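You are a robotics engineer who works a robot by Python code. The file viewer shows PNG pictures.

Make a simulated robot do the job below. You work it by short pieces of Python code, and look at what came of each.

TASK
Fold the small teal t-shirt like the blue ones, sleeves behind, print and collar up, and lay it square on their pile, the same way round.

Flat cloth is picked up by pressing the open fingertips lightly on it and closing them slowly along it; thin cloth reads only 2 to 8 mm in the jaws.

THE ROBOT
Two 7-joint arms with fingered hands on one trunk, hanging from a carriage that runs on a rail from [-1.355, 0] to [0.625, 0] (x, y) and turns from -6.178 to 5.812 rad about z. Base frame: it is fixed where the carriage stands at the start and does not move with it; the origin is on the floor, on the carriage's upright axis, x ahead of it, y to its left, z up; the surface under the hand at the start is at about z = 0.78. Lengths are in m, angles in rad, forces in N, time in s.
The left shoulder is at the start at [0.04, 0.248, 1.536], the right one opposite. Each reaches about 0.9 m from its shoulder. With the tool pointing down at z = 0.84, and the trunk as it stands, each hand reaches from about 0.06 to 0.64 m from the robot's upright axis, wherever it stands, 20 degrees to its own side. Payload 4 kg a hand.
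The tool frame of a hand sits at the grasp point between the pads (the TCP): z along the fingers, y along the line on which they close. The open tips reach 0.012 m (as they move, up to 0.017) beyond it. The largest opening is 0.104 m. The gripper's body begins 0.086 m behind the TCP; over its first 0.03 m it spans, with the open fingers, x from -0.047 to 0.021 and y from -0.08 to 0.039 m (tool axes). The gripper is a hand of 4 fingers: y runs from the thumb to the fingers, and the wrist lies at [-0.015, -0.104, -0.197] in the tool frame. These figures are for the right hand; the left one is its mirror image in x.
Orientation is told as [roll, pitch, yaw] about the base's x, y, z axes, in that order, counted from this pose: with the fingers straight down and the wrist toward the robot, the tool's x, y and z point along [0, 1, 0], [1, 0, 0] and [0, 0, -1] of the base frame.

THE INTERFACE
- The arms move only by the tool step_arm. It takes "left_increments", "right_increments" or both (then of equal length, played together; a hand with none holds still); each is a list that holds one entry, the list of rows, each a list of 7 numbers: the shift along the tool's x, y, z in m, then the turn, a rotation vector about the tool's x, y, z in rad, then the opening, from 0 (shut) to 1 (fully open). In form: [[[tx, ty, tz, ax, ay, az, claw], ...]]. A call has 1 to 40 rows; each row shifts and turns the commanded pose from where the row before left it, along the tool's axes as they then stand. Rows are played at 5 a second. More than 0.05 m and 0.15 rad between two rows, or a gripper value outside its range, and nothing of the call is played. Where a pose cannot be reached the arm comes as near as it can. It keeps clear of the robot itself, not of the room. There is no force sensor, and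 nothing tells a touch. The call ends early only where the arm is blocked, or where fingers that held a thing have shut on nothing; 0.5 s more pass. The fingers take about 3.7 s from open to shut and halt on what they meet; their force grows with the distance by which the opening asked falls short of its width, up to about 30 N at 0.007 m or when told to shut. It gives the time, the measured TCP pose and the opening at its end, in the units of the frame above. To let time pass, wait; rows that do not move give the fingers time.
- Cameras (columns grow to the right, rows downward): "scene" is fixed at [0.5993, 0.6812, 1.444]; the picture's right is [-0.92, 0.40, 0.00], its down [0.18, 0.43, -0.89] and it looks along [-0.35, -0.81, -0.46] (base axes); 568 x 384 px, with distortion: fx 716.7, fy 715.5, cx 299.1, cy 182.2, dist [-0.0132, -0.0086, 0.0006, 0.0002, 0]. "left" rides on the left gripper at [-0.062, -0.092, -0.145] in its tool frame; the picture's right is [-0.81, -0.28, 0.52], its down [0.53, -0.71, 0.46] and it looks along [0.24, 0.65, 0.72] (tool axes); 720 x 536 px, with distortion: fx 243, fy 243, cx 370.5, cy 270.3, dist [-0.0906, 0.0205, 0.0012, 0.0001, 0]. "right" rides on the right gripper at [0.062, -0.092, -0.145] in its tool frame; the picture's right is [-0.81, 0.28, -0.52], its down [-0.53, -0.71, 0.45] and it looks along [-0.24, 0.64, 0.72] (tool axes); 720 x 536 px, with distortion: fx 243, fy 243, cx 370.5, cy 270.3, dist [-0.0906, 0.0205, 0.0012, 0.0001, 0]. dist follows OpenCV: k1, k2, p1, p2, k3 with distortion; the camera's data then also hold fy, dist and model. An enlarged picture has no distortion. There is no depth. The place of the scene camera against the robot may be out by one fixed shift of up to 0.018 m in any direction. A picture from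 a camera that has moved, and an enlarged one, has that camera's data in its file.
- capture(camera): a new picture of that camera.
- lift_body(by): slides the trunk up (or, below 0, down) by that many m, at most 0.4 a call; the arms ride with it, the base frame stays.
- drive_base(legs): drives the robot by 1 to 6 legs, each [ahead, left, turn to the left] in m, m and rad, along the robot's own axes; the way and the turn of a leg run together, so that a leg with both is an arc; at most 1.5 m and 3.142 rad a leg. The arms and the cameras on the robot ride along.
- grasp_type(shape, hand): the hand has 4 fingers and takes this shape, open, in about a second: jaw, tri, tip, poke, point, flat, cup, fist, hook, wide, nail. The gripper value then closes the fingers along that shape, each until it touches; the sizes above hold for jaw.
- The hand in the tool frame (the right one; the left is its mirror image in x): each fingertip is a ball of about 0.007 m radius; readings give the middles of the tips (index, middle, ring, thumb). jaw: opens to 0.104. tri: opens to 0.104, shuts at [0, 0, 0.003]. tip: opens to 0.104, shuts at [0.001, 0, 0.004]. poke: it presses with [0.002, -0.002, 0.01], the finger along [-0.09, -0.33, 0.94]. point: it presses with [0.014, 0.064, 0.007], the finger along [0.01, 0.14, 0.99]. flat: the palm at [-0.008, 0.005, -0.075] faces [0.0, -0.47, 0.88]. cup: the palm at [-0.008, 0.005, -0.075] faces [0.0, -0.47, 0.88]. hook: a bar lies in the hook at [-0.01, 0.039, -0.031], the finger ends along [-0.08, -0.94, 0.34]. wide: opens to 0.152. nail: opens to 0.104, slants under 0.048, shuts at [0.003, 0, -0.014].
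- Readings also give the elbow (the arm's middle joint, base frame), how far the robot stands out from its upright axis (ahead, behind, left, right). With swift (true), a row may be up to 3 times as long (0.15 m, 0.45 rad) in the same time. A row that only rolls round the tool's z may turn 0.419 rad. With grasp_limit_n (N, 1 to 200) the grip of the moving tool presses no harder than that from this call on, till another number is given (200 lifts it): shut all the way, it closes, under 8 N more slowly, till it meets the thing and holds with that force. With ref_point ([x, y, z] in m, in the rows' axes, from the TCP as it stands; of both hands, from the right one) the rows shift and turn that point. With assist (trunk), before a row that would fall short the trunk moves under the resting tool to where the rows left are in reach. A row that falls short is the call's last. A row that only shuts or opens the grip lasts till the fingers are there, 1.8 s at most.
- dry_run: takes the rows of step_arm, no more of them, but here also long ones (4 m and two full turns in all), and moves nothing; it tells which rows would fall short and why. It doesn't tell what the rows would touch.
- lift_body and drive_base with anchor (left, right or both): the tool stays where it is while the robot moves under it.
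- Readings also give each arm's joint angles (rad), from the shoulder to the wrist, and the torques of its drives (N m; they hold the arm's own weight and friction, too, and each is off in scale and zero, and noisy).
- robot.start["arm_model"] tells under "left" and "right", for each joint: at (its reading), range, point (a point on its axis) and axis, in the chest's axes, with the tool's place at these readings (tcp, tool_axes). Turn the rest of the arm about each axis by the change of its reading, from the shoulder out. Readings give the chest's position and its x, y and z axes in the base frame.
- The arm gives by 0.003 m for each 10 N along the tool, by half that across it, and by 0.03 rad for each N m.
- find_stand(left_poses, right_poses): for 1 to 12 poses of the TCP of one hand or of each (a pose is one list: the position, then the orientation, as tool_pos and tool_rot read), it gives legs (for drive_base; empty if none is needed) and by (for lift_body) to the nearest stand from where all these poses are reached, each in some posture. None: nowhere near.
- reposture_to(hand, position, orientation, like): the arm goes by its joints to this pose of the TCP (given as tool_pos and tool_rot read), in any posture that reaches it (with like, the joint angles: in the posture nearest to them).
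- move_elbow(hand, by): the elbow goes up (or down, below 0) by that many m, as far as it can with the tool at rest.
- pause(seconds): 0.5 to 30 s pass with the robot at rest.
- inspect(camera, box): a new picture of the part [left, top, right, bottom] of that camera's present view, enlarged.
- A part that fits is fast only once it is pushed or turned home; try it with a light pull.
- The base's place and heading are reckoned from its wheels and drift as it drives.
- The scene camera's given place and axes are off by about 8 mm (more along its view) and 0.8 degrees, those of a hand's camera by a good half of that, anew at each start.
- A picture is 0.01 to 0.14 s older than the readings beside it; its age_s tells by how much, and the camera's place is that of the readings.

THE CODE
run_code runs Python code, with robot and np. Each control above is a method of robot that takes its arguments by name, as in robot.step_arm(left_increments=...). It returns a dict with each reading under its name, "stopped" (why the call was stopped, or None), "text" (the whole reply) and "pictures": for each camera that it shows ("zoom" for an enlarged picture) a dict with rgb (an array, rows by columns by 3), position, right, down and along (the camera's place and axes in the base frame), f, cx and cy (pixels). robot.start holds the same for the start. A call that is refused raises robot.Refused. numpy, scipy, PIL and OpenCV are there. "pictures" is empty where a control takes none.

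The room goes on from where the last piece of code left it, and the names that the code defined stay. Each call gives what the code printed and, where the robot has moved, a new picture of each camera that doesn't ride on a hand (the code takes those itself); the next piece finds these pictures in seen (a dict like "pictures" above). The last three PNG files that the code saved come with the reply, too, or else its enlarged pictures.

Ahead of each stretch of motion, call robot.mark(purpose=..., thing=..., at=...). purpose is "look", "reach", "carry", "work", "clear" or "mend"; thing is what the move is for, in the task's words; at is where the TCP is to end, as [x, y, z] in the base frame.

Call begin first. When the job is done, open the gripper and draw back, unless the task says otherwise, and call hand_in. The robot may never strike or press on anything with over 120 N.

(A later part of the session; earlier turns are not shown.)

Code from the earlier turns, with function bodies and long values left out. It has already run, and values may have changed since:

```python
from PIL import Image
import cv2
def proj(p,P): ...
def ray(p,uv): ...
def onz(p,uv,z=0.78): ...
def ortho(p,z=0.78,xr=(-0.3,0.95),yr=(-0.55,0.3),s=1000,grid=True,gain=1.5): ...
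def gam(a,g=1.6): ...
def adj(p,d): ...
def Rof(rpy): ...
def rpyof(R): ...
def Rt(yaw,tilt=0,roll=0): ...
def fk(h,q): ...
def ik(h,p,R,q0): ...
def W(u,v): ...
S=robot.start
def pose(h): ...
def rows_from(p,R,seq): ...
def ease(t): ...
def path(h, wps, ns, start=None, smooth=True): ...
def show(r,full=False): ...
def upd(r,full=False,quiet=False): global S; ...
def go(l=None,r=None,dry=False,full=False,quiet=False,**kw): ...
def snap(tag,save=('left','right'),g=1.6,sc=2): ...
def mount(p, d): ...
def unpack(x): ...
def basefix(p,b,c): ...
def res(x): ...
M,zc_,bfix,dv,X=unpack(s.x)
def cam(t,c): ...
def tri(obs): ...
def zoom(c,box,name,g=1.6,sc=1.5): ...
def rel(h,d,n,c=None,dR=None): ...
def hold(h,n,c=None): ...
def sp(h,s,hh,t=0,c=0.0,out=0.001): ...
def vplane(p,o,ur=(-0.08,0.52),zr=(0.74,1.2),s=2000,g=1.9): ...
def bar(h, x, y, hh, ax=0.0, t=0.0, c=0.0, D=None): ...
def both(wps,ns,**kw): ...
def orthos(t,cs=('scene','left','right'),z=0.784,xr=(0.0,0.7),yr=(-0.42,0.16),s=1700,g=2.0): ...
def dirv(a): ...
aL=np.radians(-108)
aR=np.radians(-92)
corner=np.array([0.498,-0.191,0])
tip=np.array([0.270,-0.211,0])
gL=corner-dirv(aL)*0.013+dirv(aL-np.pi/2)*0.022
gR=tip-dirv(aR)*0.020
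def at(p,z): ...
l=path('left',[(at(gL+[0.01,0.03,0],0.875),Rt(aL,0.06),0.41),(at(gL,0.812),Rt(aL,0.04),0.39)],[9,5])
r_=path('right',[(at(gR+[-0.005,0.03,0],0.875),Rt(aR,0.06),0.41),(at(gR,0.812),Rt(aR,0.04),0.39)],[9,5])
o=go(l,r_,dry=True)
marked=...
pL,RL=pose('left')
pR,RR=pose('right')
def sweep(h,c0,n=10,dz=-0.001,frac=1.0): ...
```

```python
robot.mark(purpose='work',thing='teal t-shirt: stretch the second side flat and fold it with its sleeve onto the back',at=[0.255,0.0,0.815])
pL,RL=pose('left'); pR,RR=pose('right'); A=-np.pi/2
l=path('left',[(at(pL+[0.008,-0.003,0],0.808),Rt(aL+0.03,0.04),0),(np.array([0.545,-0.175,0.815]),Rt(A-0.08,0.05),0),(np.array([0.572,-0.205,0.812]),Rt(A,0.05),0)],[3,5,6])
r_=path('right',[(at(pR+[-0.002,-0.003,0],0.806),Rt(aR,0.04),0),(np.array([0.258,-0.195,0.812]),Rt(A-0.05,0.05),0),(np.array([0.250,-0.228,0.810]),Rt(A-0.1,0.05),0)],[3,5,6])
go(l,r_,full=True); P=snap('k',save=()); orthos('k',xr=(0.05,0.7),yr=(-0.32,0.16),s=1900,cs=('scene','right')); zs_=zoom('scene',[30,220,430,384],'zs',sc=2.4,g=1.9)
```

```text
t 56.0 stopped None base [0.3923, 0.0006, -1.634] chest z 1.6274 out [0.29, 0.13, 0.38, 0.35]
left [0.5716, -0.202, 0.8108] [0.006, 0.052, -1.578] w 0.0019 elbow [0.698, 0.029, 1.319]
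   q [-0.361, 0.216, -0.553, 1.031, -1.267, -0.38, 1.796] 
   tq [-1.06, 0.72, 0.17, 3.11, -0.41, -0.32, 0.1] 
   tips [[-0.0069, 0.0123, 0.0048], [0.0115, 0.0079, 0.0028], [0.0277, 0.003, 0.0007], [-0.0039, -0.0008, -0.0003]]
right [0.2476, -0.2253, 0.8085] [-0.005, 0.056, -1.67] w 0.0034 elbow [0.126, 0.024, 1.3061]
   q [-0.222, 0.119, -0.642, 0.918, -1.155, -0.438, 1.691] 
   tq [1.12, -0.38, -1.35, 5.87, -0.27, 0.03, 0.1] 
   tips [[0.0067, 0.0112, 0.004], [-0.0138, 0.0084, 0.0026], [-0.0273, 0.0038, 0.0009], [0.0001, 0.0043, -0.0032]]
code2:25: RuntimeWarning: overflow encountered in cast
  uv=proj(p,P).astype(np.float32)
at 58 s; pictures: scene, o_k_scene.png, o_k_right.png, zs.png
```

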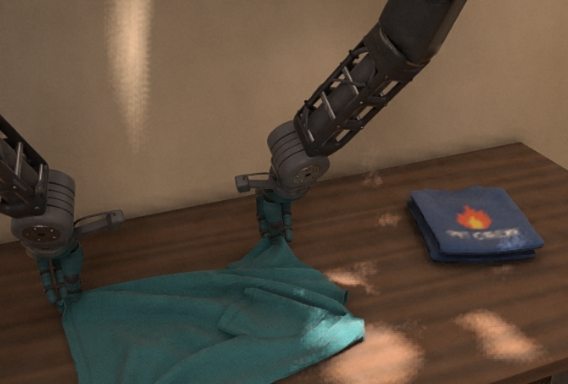

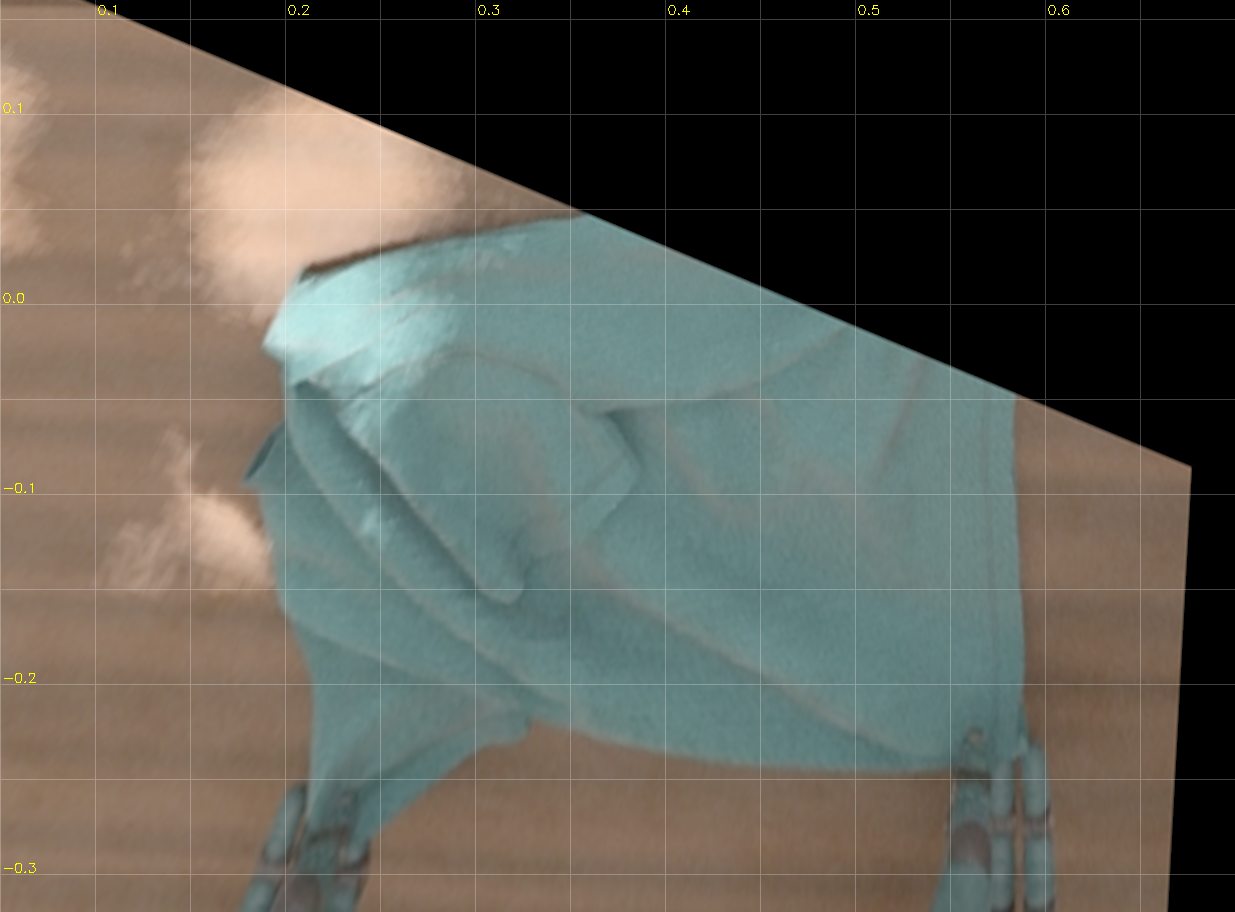

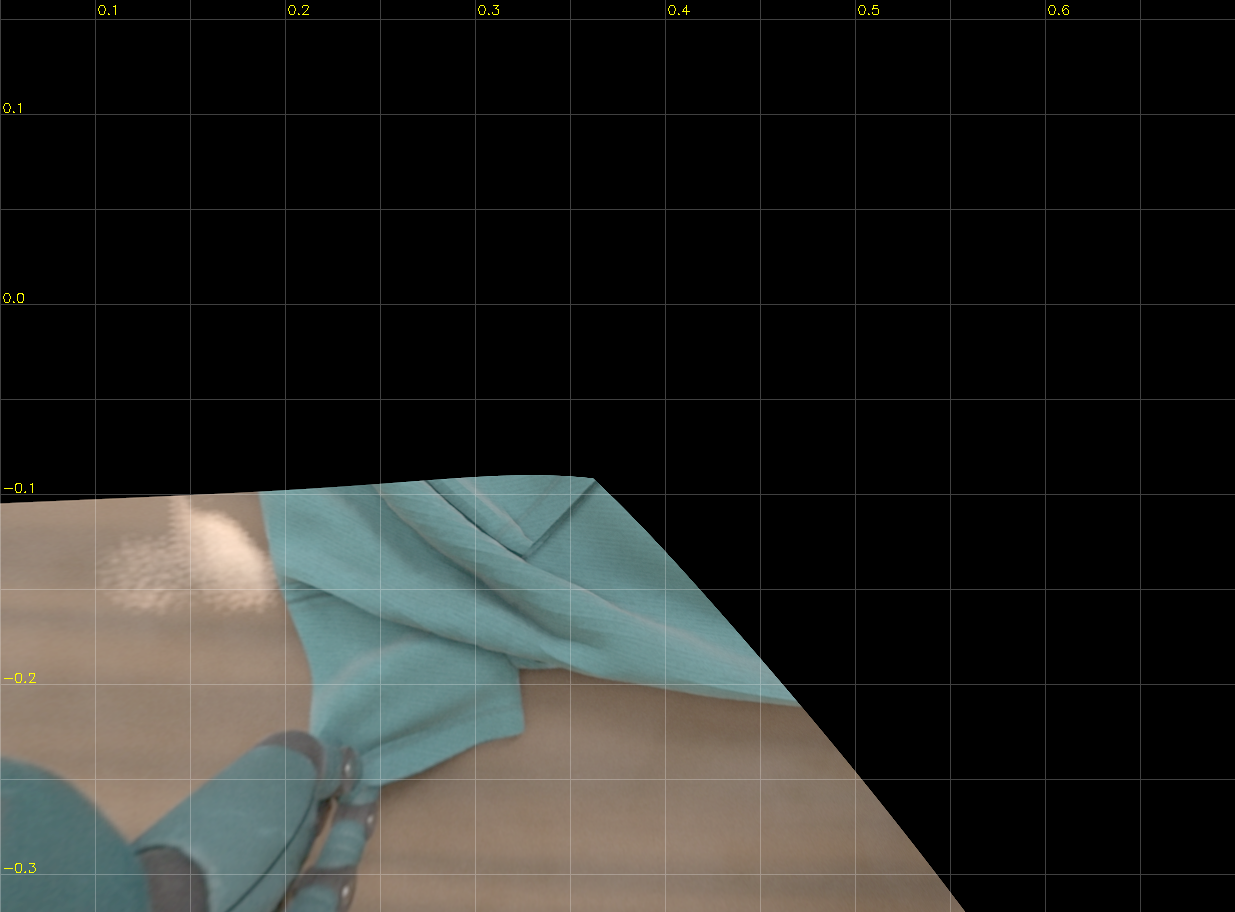

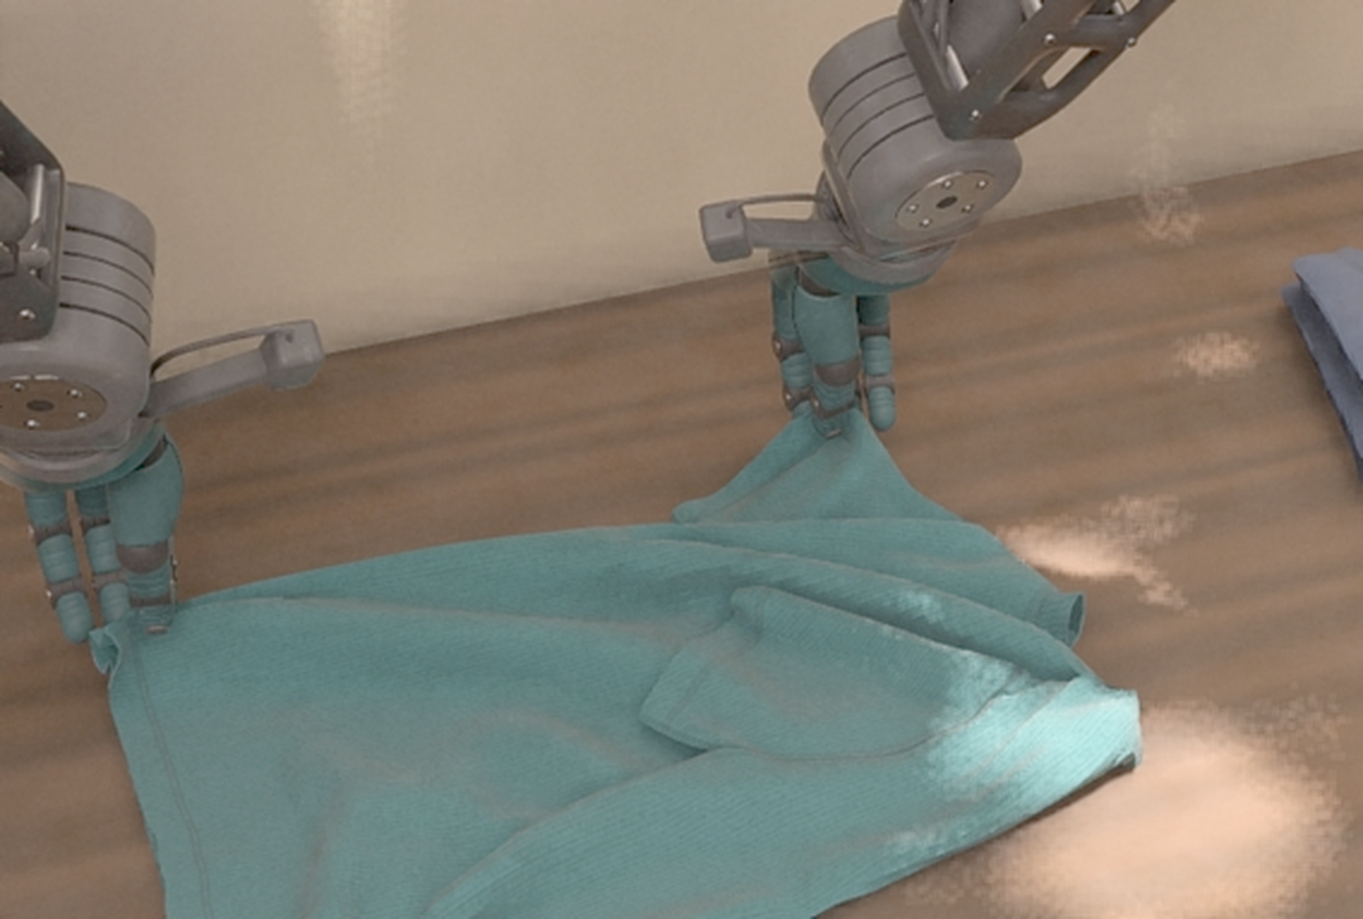

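```python
robot.mark(purpose='mend',thing='teal t-shirt, twisted at the hem: take it anew by the first sleeve and side seam',at=[0.27,-0.06,0.80])
pL,RL=pose('left'); pR,RR=pose('right')
l=path('left',[(pL+[0,0,0.001],RL,0.28),(pL+[0,-0.002,0.04],RL,0.36),(np.array([0.575,-0.03,0.93]),Rt(A,0.1),0.36)],[5,3,8])
r_=path('right',[(pR+[0,0,0.001],RR,0.28),(pR+[0,-0.002,0.04],RR,0.33),(np.array([0.25,-0.06,0.93]),Rt(A,0.1),0.33)],[5,3,8])
go(l,r_,full=True); P=snap('l',save=()); orthos('l',xr=(0.1,0.7),yr=(-0.3,0.16),s=2000)
```

```text
t 62.9 stopped None base [0.3923, 0.0006, -1.634] chest z 1.6269 out [0.25, 0.27, 0.44, 0.44]
left [0.5747, -0.0303, 0.9304] [0.005, 0.1, -1.568] w 0.0375 elbow [0.7661, 0.1629, 1.4221]
   q [-0.922, 0.405, -0.557, 1.649, -1.246, -0.583, 1.716] 
   tq [-6.77, 1.94, -1.42, 3.4, -0.31, -0.02, 0.04] 
   tips [[-0.0063, 0.0263, 0.0044], [0.0107, 0.026, 0.0051], [0.0275, 0.0258, 0.0009], [-0.0001, -0.0249, 0.003]]
right [0.2503, -0.06, 0.9294] [0.0, 0.093, -1.582] w 0.0342 elbow [0.0431, 0.1759, 1.39]
   q [-0.763, 0.414, -0.677, 1.658, -1.049, -0.623, 1.471] 
   tq [-6.71, 1.31, -2.79, 6.41, -0.27, 0.14, 0.07] 
   tips [[0.006, 0.0239, 0.0046], [-0.0111, 0.0243, 0.0042], [-0.0277, 0.0233, 0.001], [-0.0004, -0.0245, 0.0036]]
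at 63 s; pictures: scene, o_l_scene.png, o_l_left.png, o_l_right.png
```

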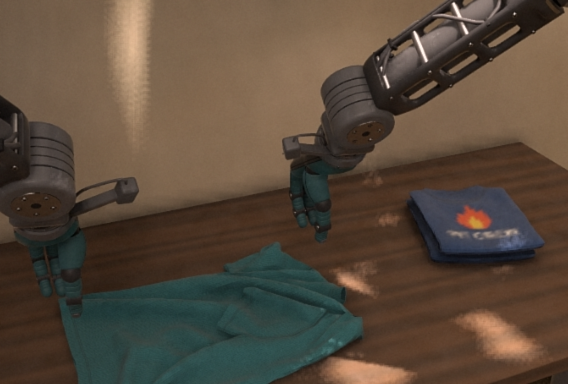

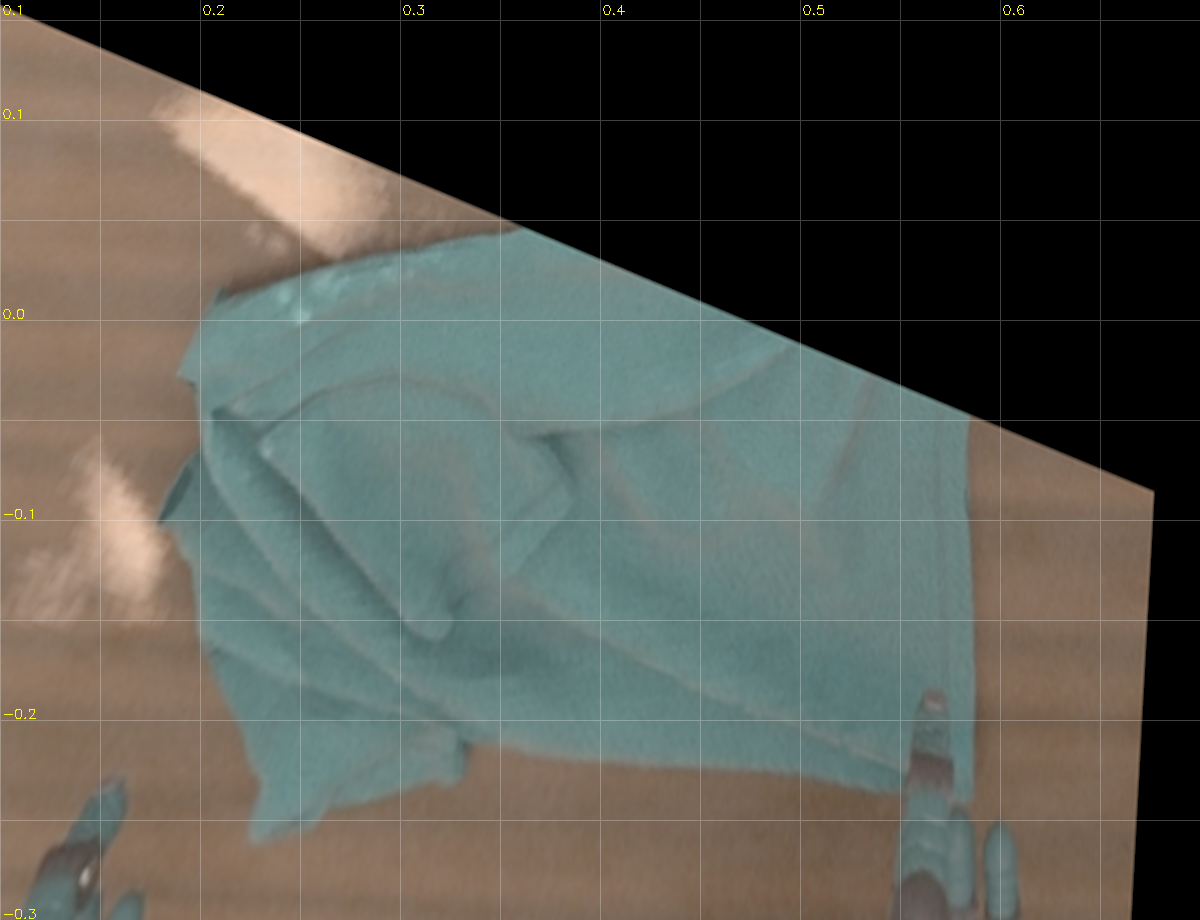

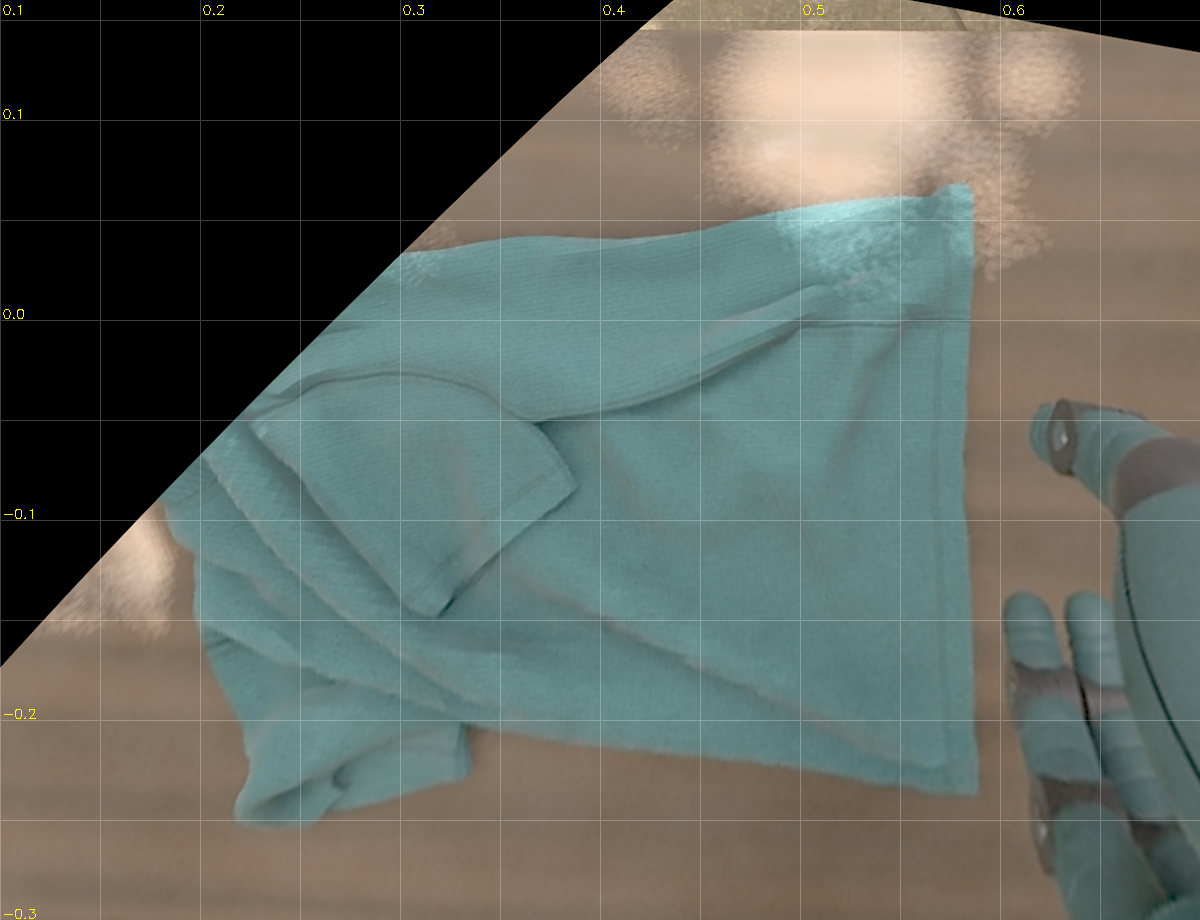

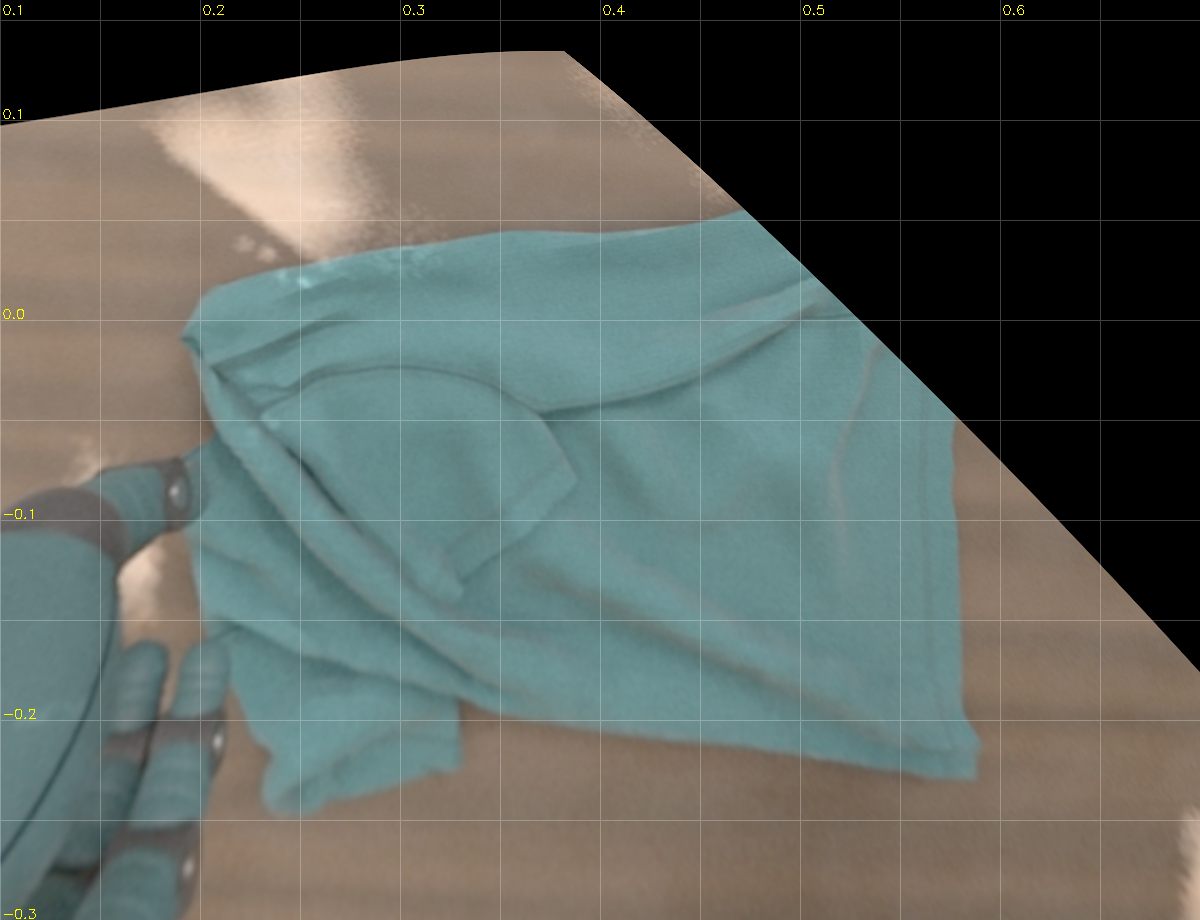

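```python
def ncc_height(t,c1,c2,xy,zs=np.arange(0.776,0.815,0.001),half=0.014,s=2500):
    out=[]
    for z in zs:
        ims=[cv2.GaussianBlur(cv2.cvtColor(ortho(cam(t,c),z=z,xr=(xy[0]-half,xy[0]+half),yr=(xy[1]-half,xy[1]+half),s=s,grid=False),cv2.COLOR_RGB2GRAY).astype(float),(0,0),2) for c in (c1,c2)]
        out.append(np.corrcoef(ims[0].ravel(),ims[1].ravel())[0,1])
    return zs[int(np.argmax(out))].round(3),np.max(out).round(2)
for xy in [(0.325,-0.14),(0.385,-0.082),(0.3,-0.027),(0.368,-0.048),(0.24,-0.045),(0.335,-0.222)]:
    print(xy,ncc_height('l','left','right',xy),ncc_height('l','left','scene',xy),ncc_height('l','right','scene',xy))
zr=zoom('right',[130,230,350,450],'zr',g=1.9,sc=1.8); zs_=zoom('scene',[200,250,370,370],'zs',g=2.0,sc=2.2)
```

```text
(0.325, -0.14) (np.float64(0.814), np.float64(0.54)) (np.float64(0.813), np.float64(0.87)) (np.float64(0.814), np.float64(0.63))
(0.385, -0.082) (np.float64(0.786), np.float64(0.69)) (np.float64(0.797), np.float64(0.82)) (np.float64(0.814), np.float64(0.64))
(0.3, -0.027) (np.float64(0.803), np.float64(0.65)) (np.float64(0.788), np.float64(0.87)) (np.float64(0.791), np.float64(0.79))
(0.368, -0.048) (np.float64(0.795), np.float64(0.63)) (np.float64(0.793), np.float64(0.93)) (np.float64(0.797), np.float64(0.84))
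(0.24, -0.045) (np.float64(0.801), np.float64(0.54)) (np.float64(0.801), np.float64(0.58)) (np.float64(0.8), np.float64(0.72))
(0.335, -0.222) (np.float64(0.781), np.float64(0.71)) (np.float64(0.788), np.float64(0.84)) (np.float64(0.792), np.float64(0.77))
at 63 s; pictures: zr.png, zs.png
```

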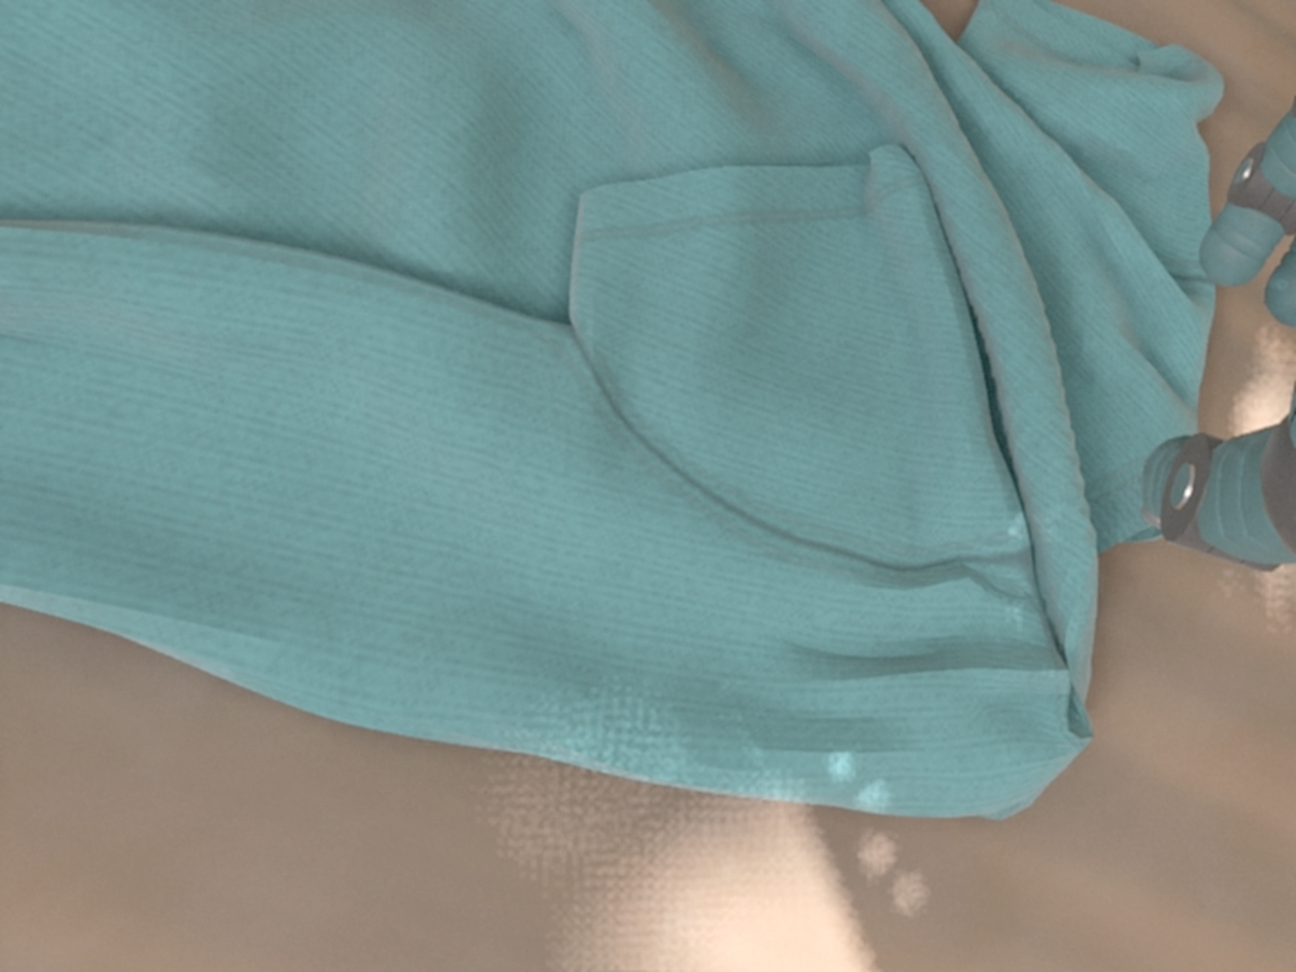

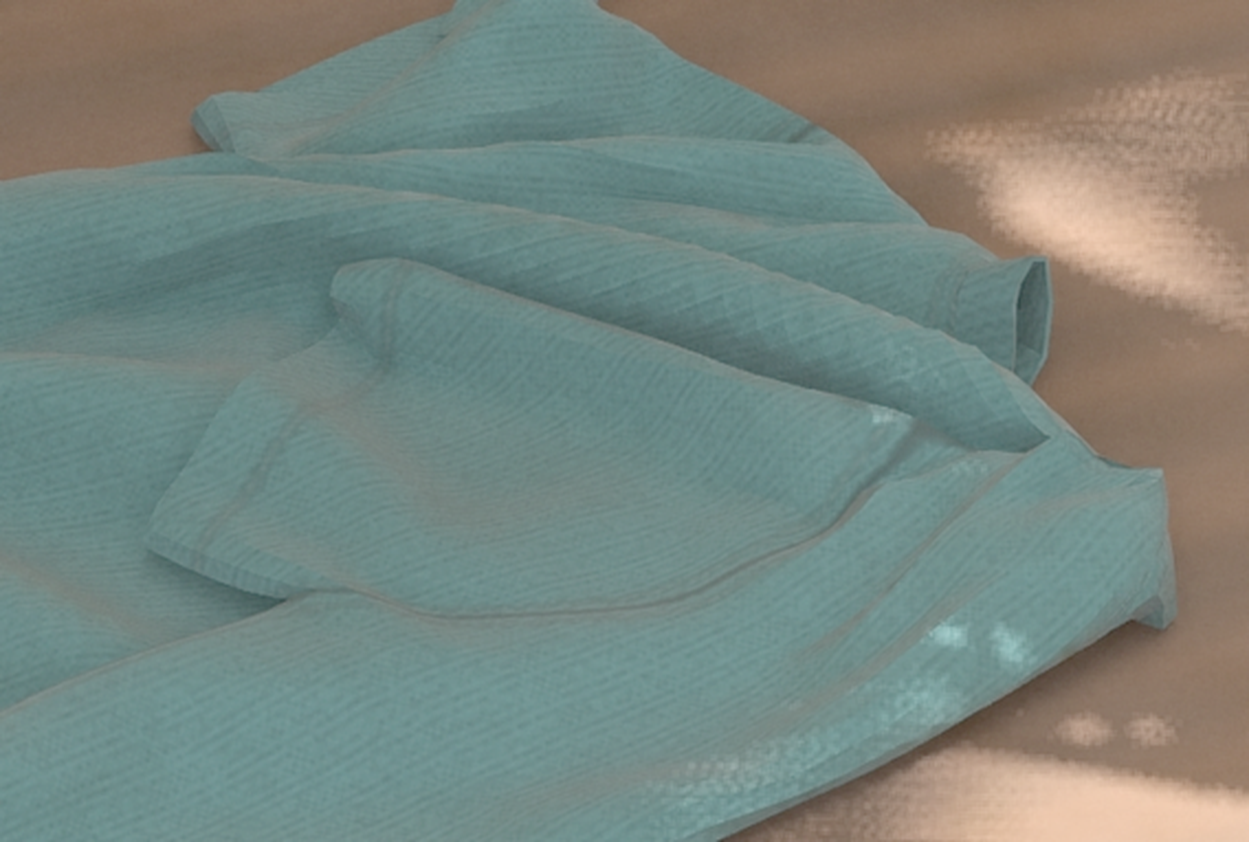

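```python
zr_m=mount(zr,M['right']); zs_m=mount(zs_,M['scene'])
T={}
for n,a,b in [('tip',(895,150),(375,262)),('low',(582,195),(148,535)),('pit',(572,325),(305,595)),('sh',(1025,555),(905,420))]:
    T[n],e=tri([(zr_m,np.array(a)/1.8),(zs_m,np.array(b)/2.2)]); print(n,T[n].round(4),e)
ax=(T['tip']-T['sh']); ax[2]=0; ax/=np.linalg.norm(ax); aR=np.arctan2(ax[1],ax[0]); print(np.degrees(aR))
gR=T['tip']-ax*0.037+dirv(aR+np.pi/2)*0.028; gL=np.array([0.566,0.0,0]); print(gR)
l=path('left',[(at(gL,0.86),Rt(A,0.02),0.35),(at(gL,0.812),Rt(A,0.0),0.35)],[6,4])
r_=path('right',[(at(gR,0.865),Rt(aR-0.05,0.02),0.31),(at(gR,0.822),Rt(aR,0.0),0.31)],[6,4])
o=go(l,r_,dry=True)
if 'every row is in reach' in o['text']:
    go(l,r_,full=True); P=snap('m',save=())
    marked('m','left',(0.45,0.7),(-0.1,0.1)); marked('m','right',(0.2,0.45),(-0.2,0.0),z=0.797)
```

```text
tip [ 0.3235 -0.1273  0.8067] [[0.3, 0.8], [-0.9, -0.5]]
low [ 0.3874 -0.078   0.7901] [[-1.8, -4.0], [4.5, 1.7]]
pit [ 0.3667 -0.0454  0.7939] [[-0.8, -1.5], [1.8, 0.4]]
sh [ 0.2364 -0.0425  0.8004] [[-4.0, -3.4], [5.9, -1.5]]
-44.25658130821641
[ 0.31652413 -0.08146079  0.80673728]
every row is in reach
left fingertips at the last pose, as now bent (base frame): [[0.559, -0.026, 0.808], [0.576, -0.026, 0.807], [0.593, -0.026, 0.81], [0.566, 0.026, 0.809]]
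right fingertips at the last pose, as now bent (base frame): [[0.338, -0.093, 0.817], [0.327, -0.106, 0.817], [0.315, -0.118, 0.82], [0.299, -0.064, 0.819]]
Traceback (most recent call last):
  File "code34", line 12, in <module>
    go(l,r_,full=True); P=snap('m',save=())
    ~~^^^^^^^^^^^^^^^^
  File "code7", line 40, in go
    o=robot.step_arm(**a,**kw)
Refused: row 3 steps farther than a row can; nothing moved
at 63 s; pictures: scene
```

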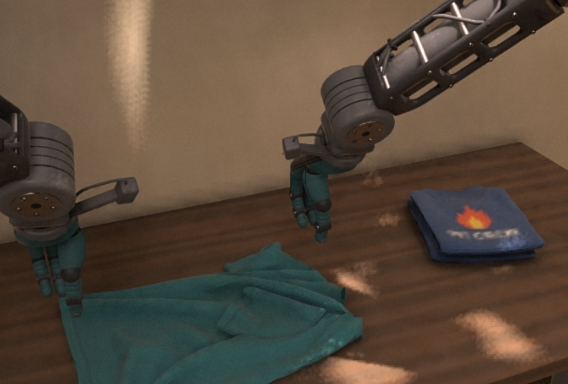

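```python
def mx(rows): a=np.array(rows); return np.linalg.norm(a[:,:3],axis=1).max().round(3),np.linalg.norm(a[:,3:6],axis=1).max().round(3)
l=path('left',[(at(gL,0.86),Rt(A,0.02),0.35),(at(gL,0.812),Rt(A,0.0),0.35)],[9,4])
r_=path('right',[(at(gR,0.865),Rt(aR-0.05,0.02),0.31),(at(gR,0.822),Rt(aR,0.0),0.31)],[9,4]); print(mx(l),mx(r_))
go(l,r_,full=True); P=snap('m',save=())
marked('m','left',(0.45,0.7),(-0.1,0.1)); marked('m','right',(0.2,0.45),(-0.2,0.0),z=0.797); zs_=zoom('scene',[200,250,370,370],'zs',g=2.0,sc=2)
```

```text
(np.float64(0.016), np.float64(0.012)) (np.float64(0.014), np.float64(0.122))
t 65.9 stopped None base [0.3923, 0.0006, -1.634] chest z 1.6271 out [0.25, 0.19, 0.38, 0.34]
left [0.5643, -0.0007, 0.8121] [-0.01, 0.003, -1.565] w 0.0375 elbow [0.6992, 0.0902, 1.3421]
   q [-0.548, 0.227, -0.82, 0.86, -1.81, -0.723, 2.519] 
   tq [-6.34, -0.32, -1.2, 1.27, -0.33, -0.68, 0.07] 
   tips [[-0.0063, 0.0263, 0.0044], [0.0107, 0.026, 0.0051], [0.0275, 0.0258, 0.0009], [0.0003, -0.0262, 0.0033]]
right [0.3169, -0.0804, 0.8214] [0.002, 0.003, -0.768] w 0.0331 elbow [0.1359, 0.113, 1.332]
   q [-0.518, 0.089, -0.433, 1.059, -1.396, 0.15, 0.949] 
   tq [-4.25, -1.07, -2.95, 5.2, 0.05, 0.4, 0.14] 
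   tips [[0.0061, 0.023, 0.0047], [-0.0105, 0.0239, 0.0034], [-0.0264, 0.0243, 0.0008], [0.0002, -0.0244, 0.0032]]
at 66 s; pictures: scene, m_m_left.png, m_m_right.png, zs.png
```

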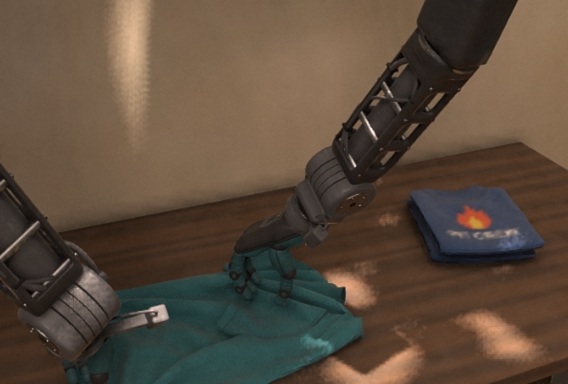

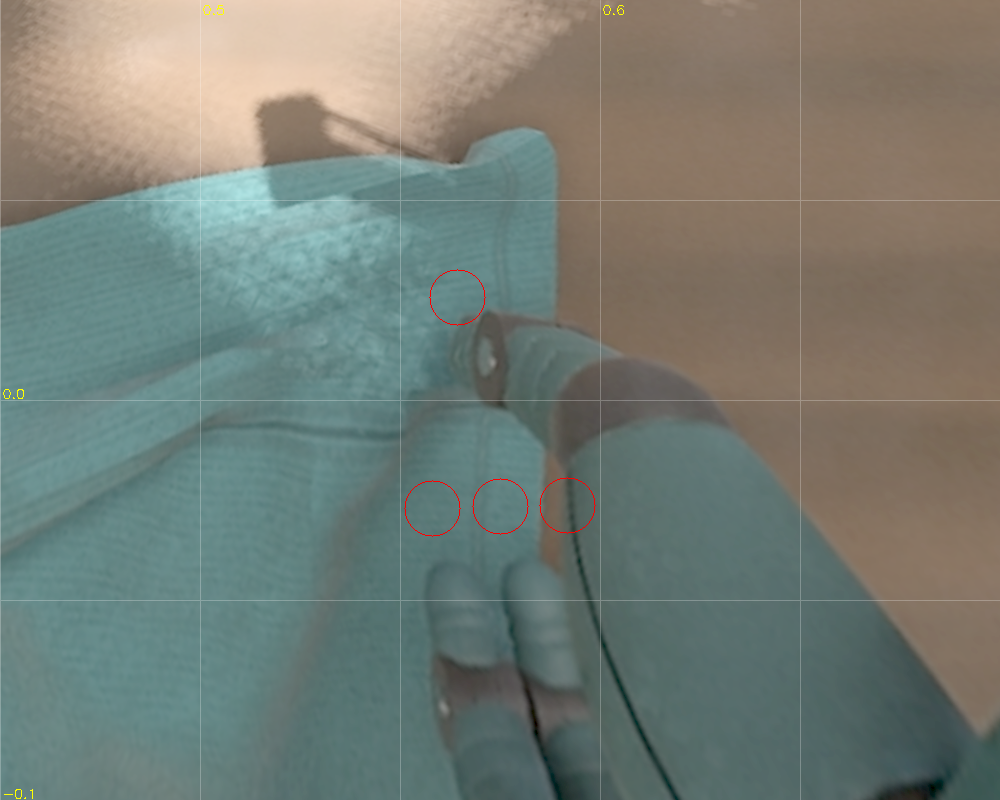

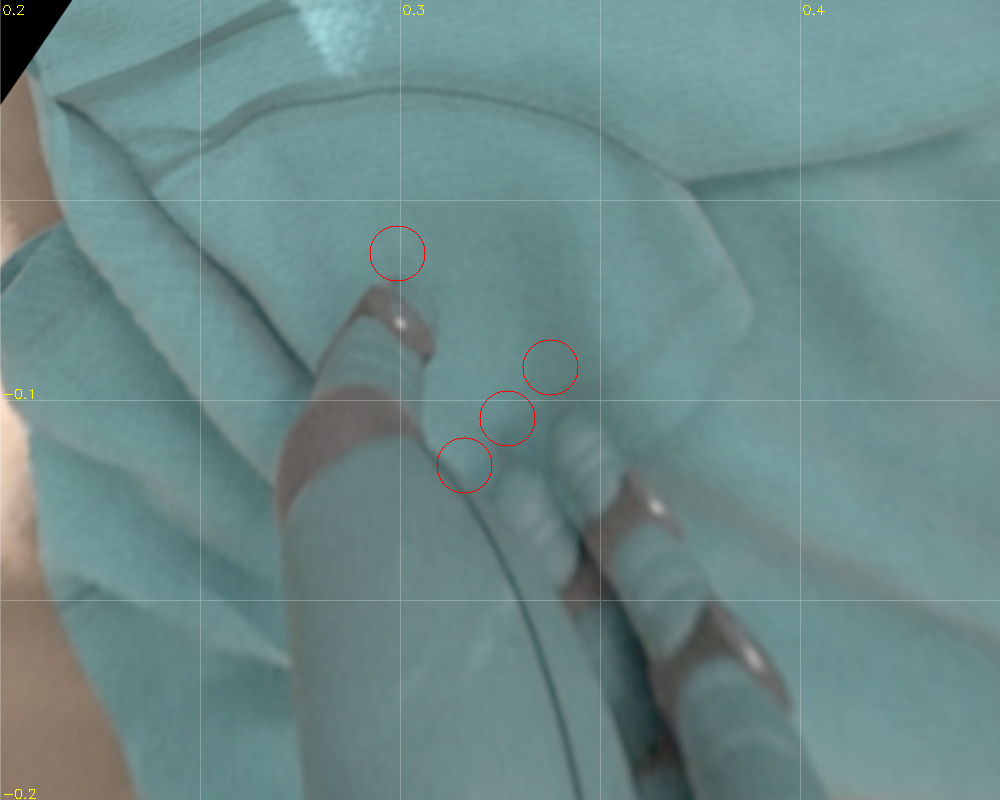

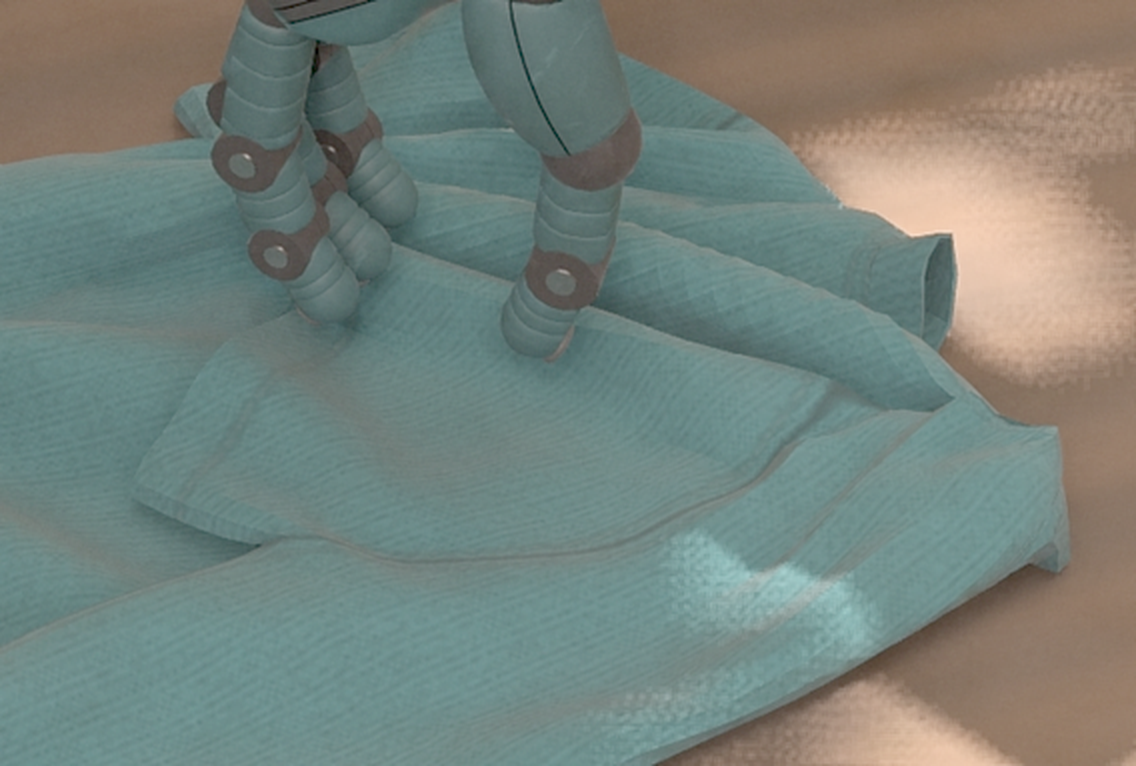

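```python
pL,RL=pose('left'); pR,RR=pose('right')
go(path('left',[(np.array([0.565,-0.003,0.7925]),Rt(A,-0.01),0.35)],[4]),path('right',[(at(pR-ax*0.002,0.7955),Rt(aR,0.0),0.31)],[4]),full=True)
zs_=zoom('scene',[200,250,370,370],'zs0',g=2.0,sc=1.6)
```

```text
t 67.2 stopped None base [0.3923, 0.0006, -1.634] chest z 1.6271 out [0.25, 0.18, 0.36, 0.31]
left [0.5658, -0.0029, 0.7928] [0.002, -0.01, -1.575] w 0.0379 elbow [0.674, 0.0659, 1.327]
   q [-0.454, 0.159, -0.88, 0.649, -1.868, -0.775, 2.646] 
   tq [-5.15, -1.08, -0.59, 1.09, -0.15, -0.45, 0.04] 
   tips [[-0.0063, 0.0263, 0.0044], [0.0114, 0.0255, 0.0028], [0.0275, 0.0258, 0.0009], [0.0006, -0.0271, 0.0028]]
right [0.3152, -0.08, 0.796] [0.0, 0.0, -0.77] w 0.0331 elbow [0.168, 0.0909, 1.3232]
   q [-0.457, -0.031, -0.246, 0.864, -1.241, 0.274, 0.606] 
   tq [-3.98, -1.43, -2.6, 3.8, 0.01, 0.46, 0.14] 
   tips [[0.0061, 0.023, 0.0047], [-0.0105, 0.0239, 0.0034], [-0.0265, 0.0221, 0.0013], [0.0002, -0.0244, 0.0032]]
at 67 s; pictures: scene, zs0.png
```

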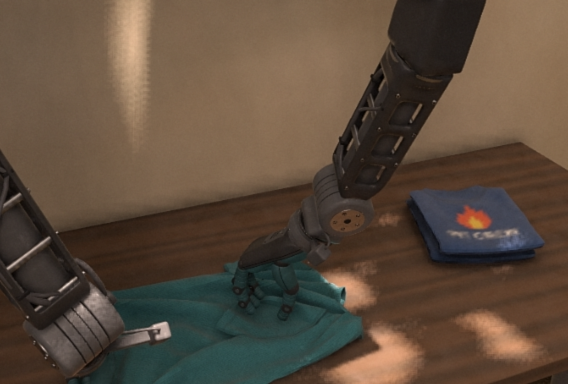

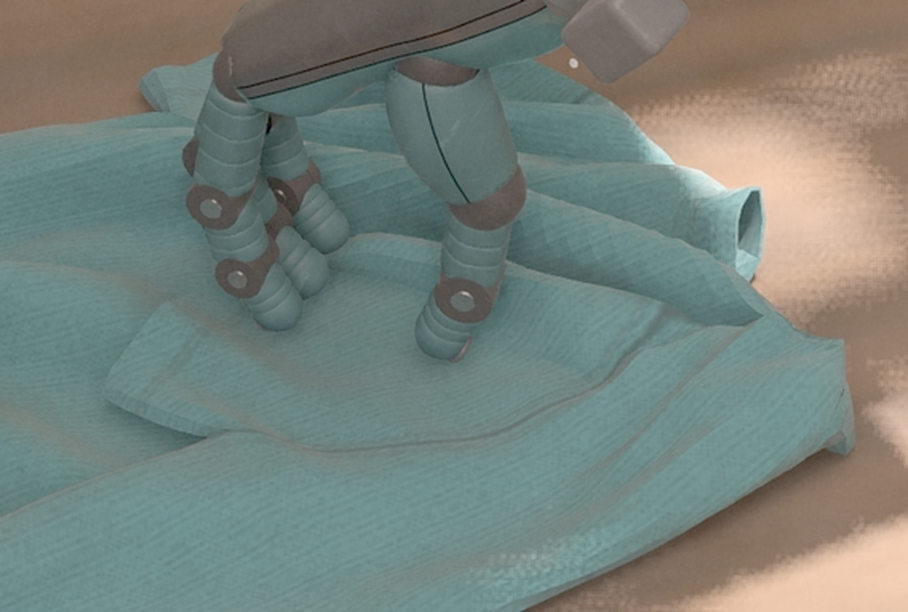

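```python
go(sweep('left',0.35,n=9,dz=-0.0005,frac=0),sweep('right',0.31,n=9,dz=-0.002,frac=0),full=True)
zl=zoom('left',[280,220,480,400],'zl',sc=1.3,g=1.9); zr=zoom('right',[270,220,470,400],'zr',sc=1.3,g=1.9); zs_=zoom('scene',[200,250,370,370],'zs0',g=2.0,sc=1.8)
```

```text
t 71.2 stopped None base [0.3923, 0.0006, -1.634] chest z 1.6272 out [0.25, 0.18, 0.35, 0.31]
left [0.5653, -0.0027, 0.7921] [0.002, -0.012, -1.575] w 0.0083 elbow [0.6731, 0.0649, 1.3269]
   q [-0.449, 0.154, -0.883, 0.635, -1.873, -0.778, 2.655] 
   tq [-5.71, 0.29, -0.7, 0.77, -0.15, -0.55, 0.06] 
   tips [[-0.001, 0.011, 0.0029], [0.0107, 0.0106, 0.0021], [0.0277, 0.0079, 0.0018], [0.0019, -0.0021, -0.0005]]
right [0.3156, -0.0795, 0.7943] [0.0, 0.0, -0.77] w 0.0048 elbow [0.168, 0.088, 1.3222]
   q [-0.449, -0.03, -0.255, 0.848, -1.204, 0.274, 0.574] 
   tq [-4.23, -1.28, -2.23, 3.95, 0.04, 0.29, 0.12] 
   tips [[0.0067, 0.0105, 0.0044], [-0.0121, 0.0066, 0.0018], [-0.0294, 0.0049, -0.0004], [0.0004, -0.0024, -0.0001]]
at 72 s; pictures: scene, zl.png, zr.png, zs0.png
```

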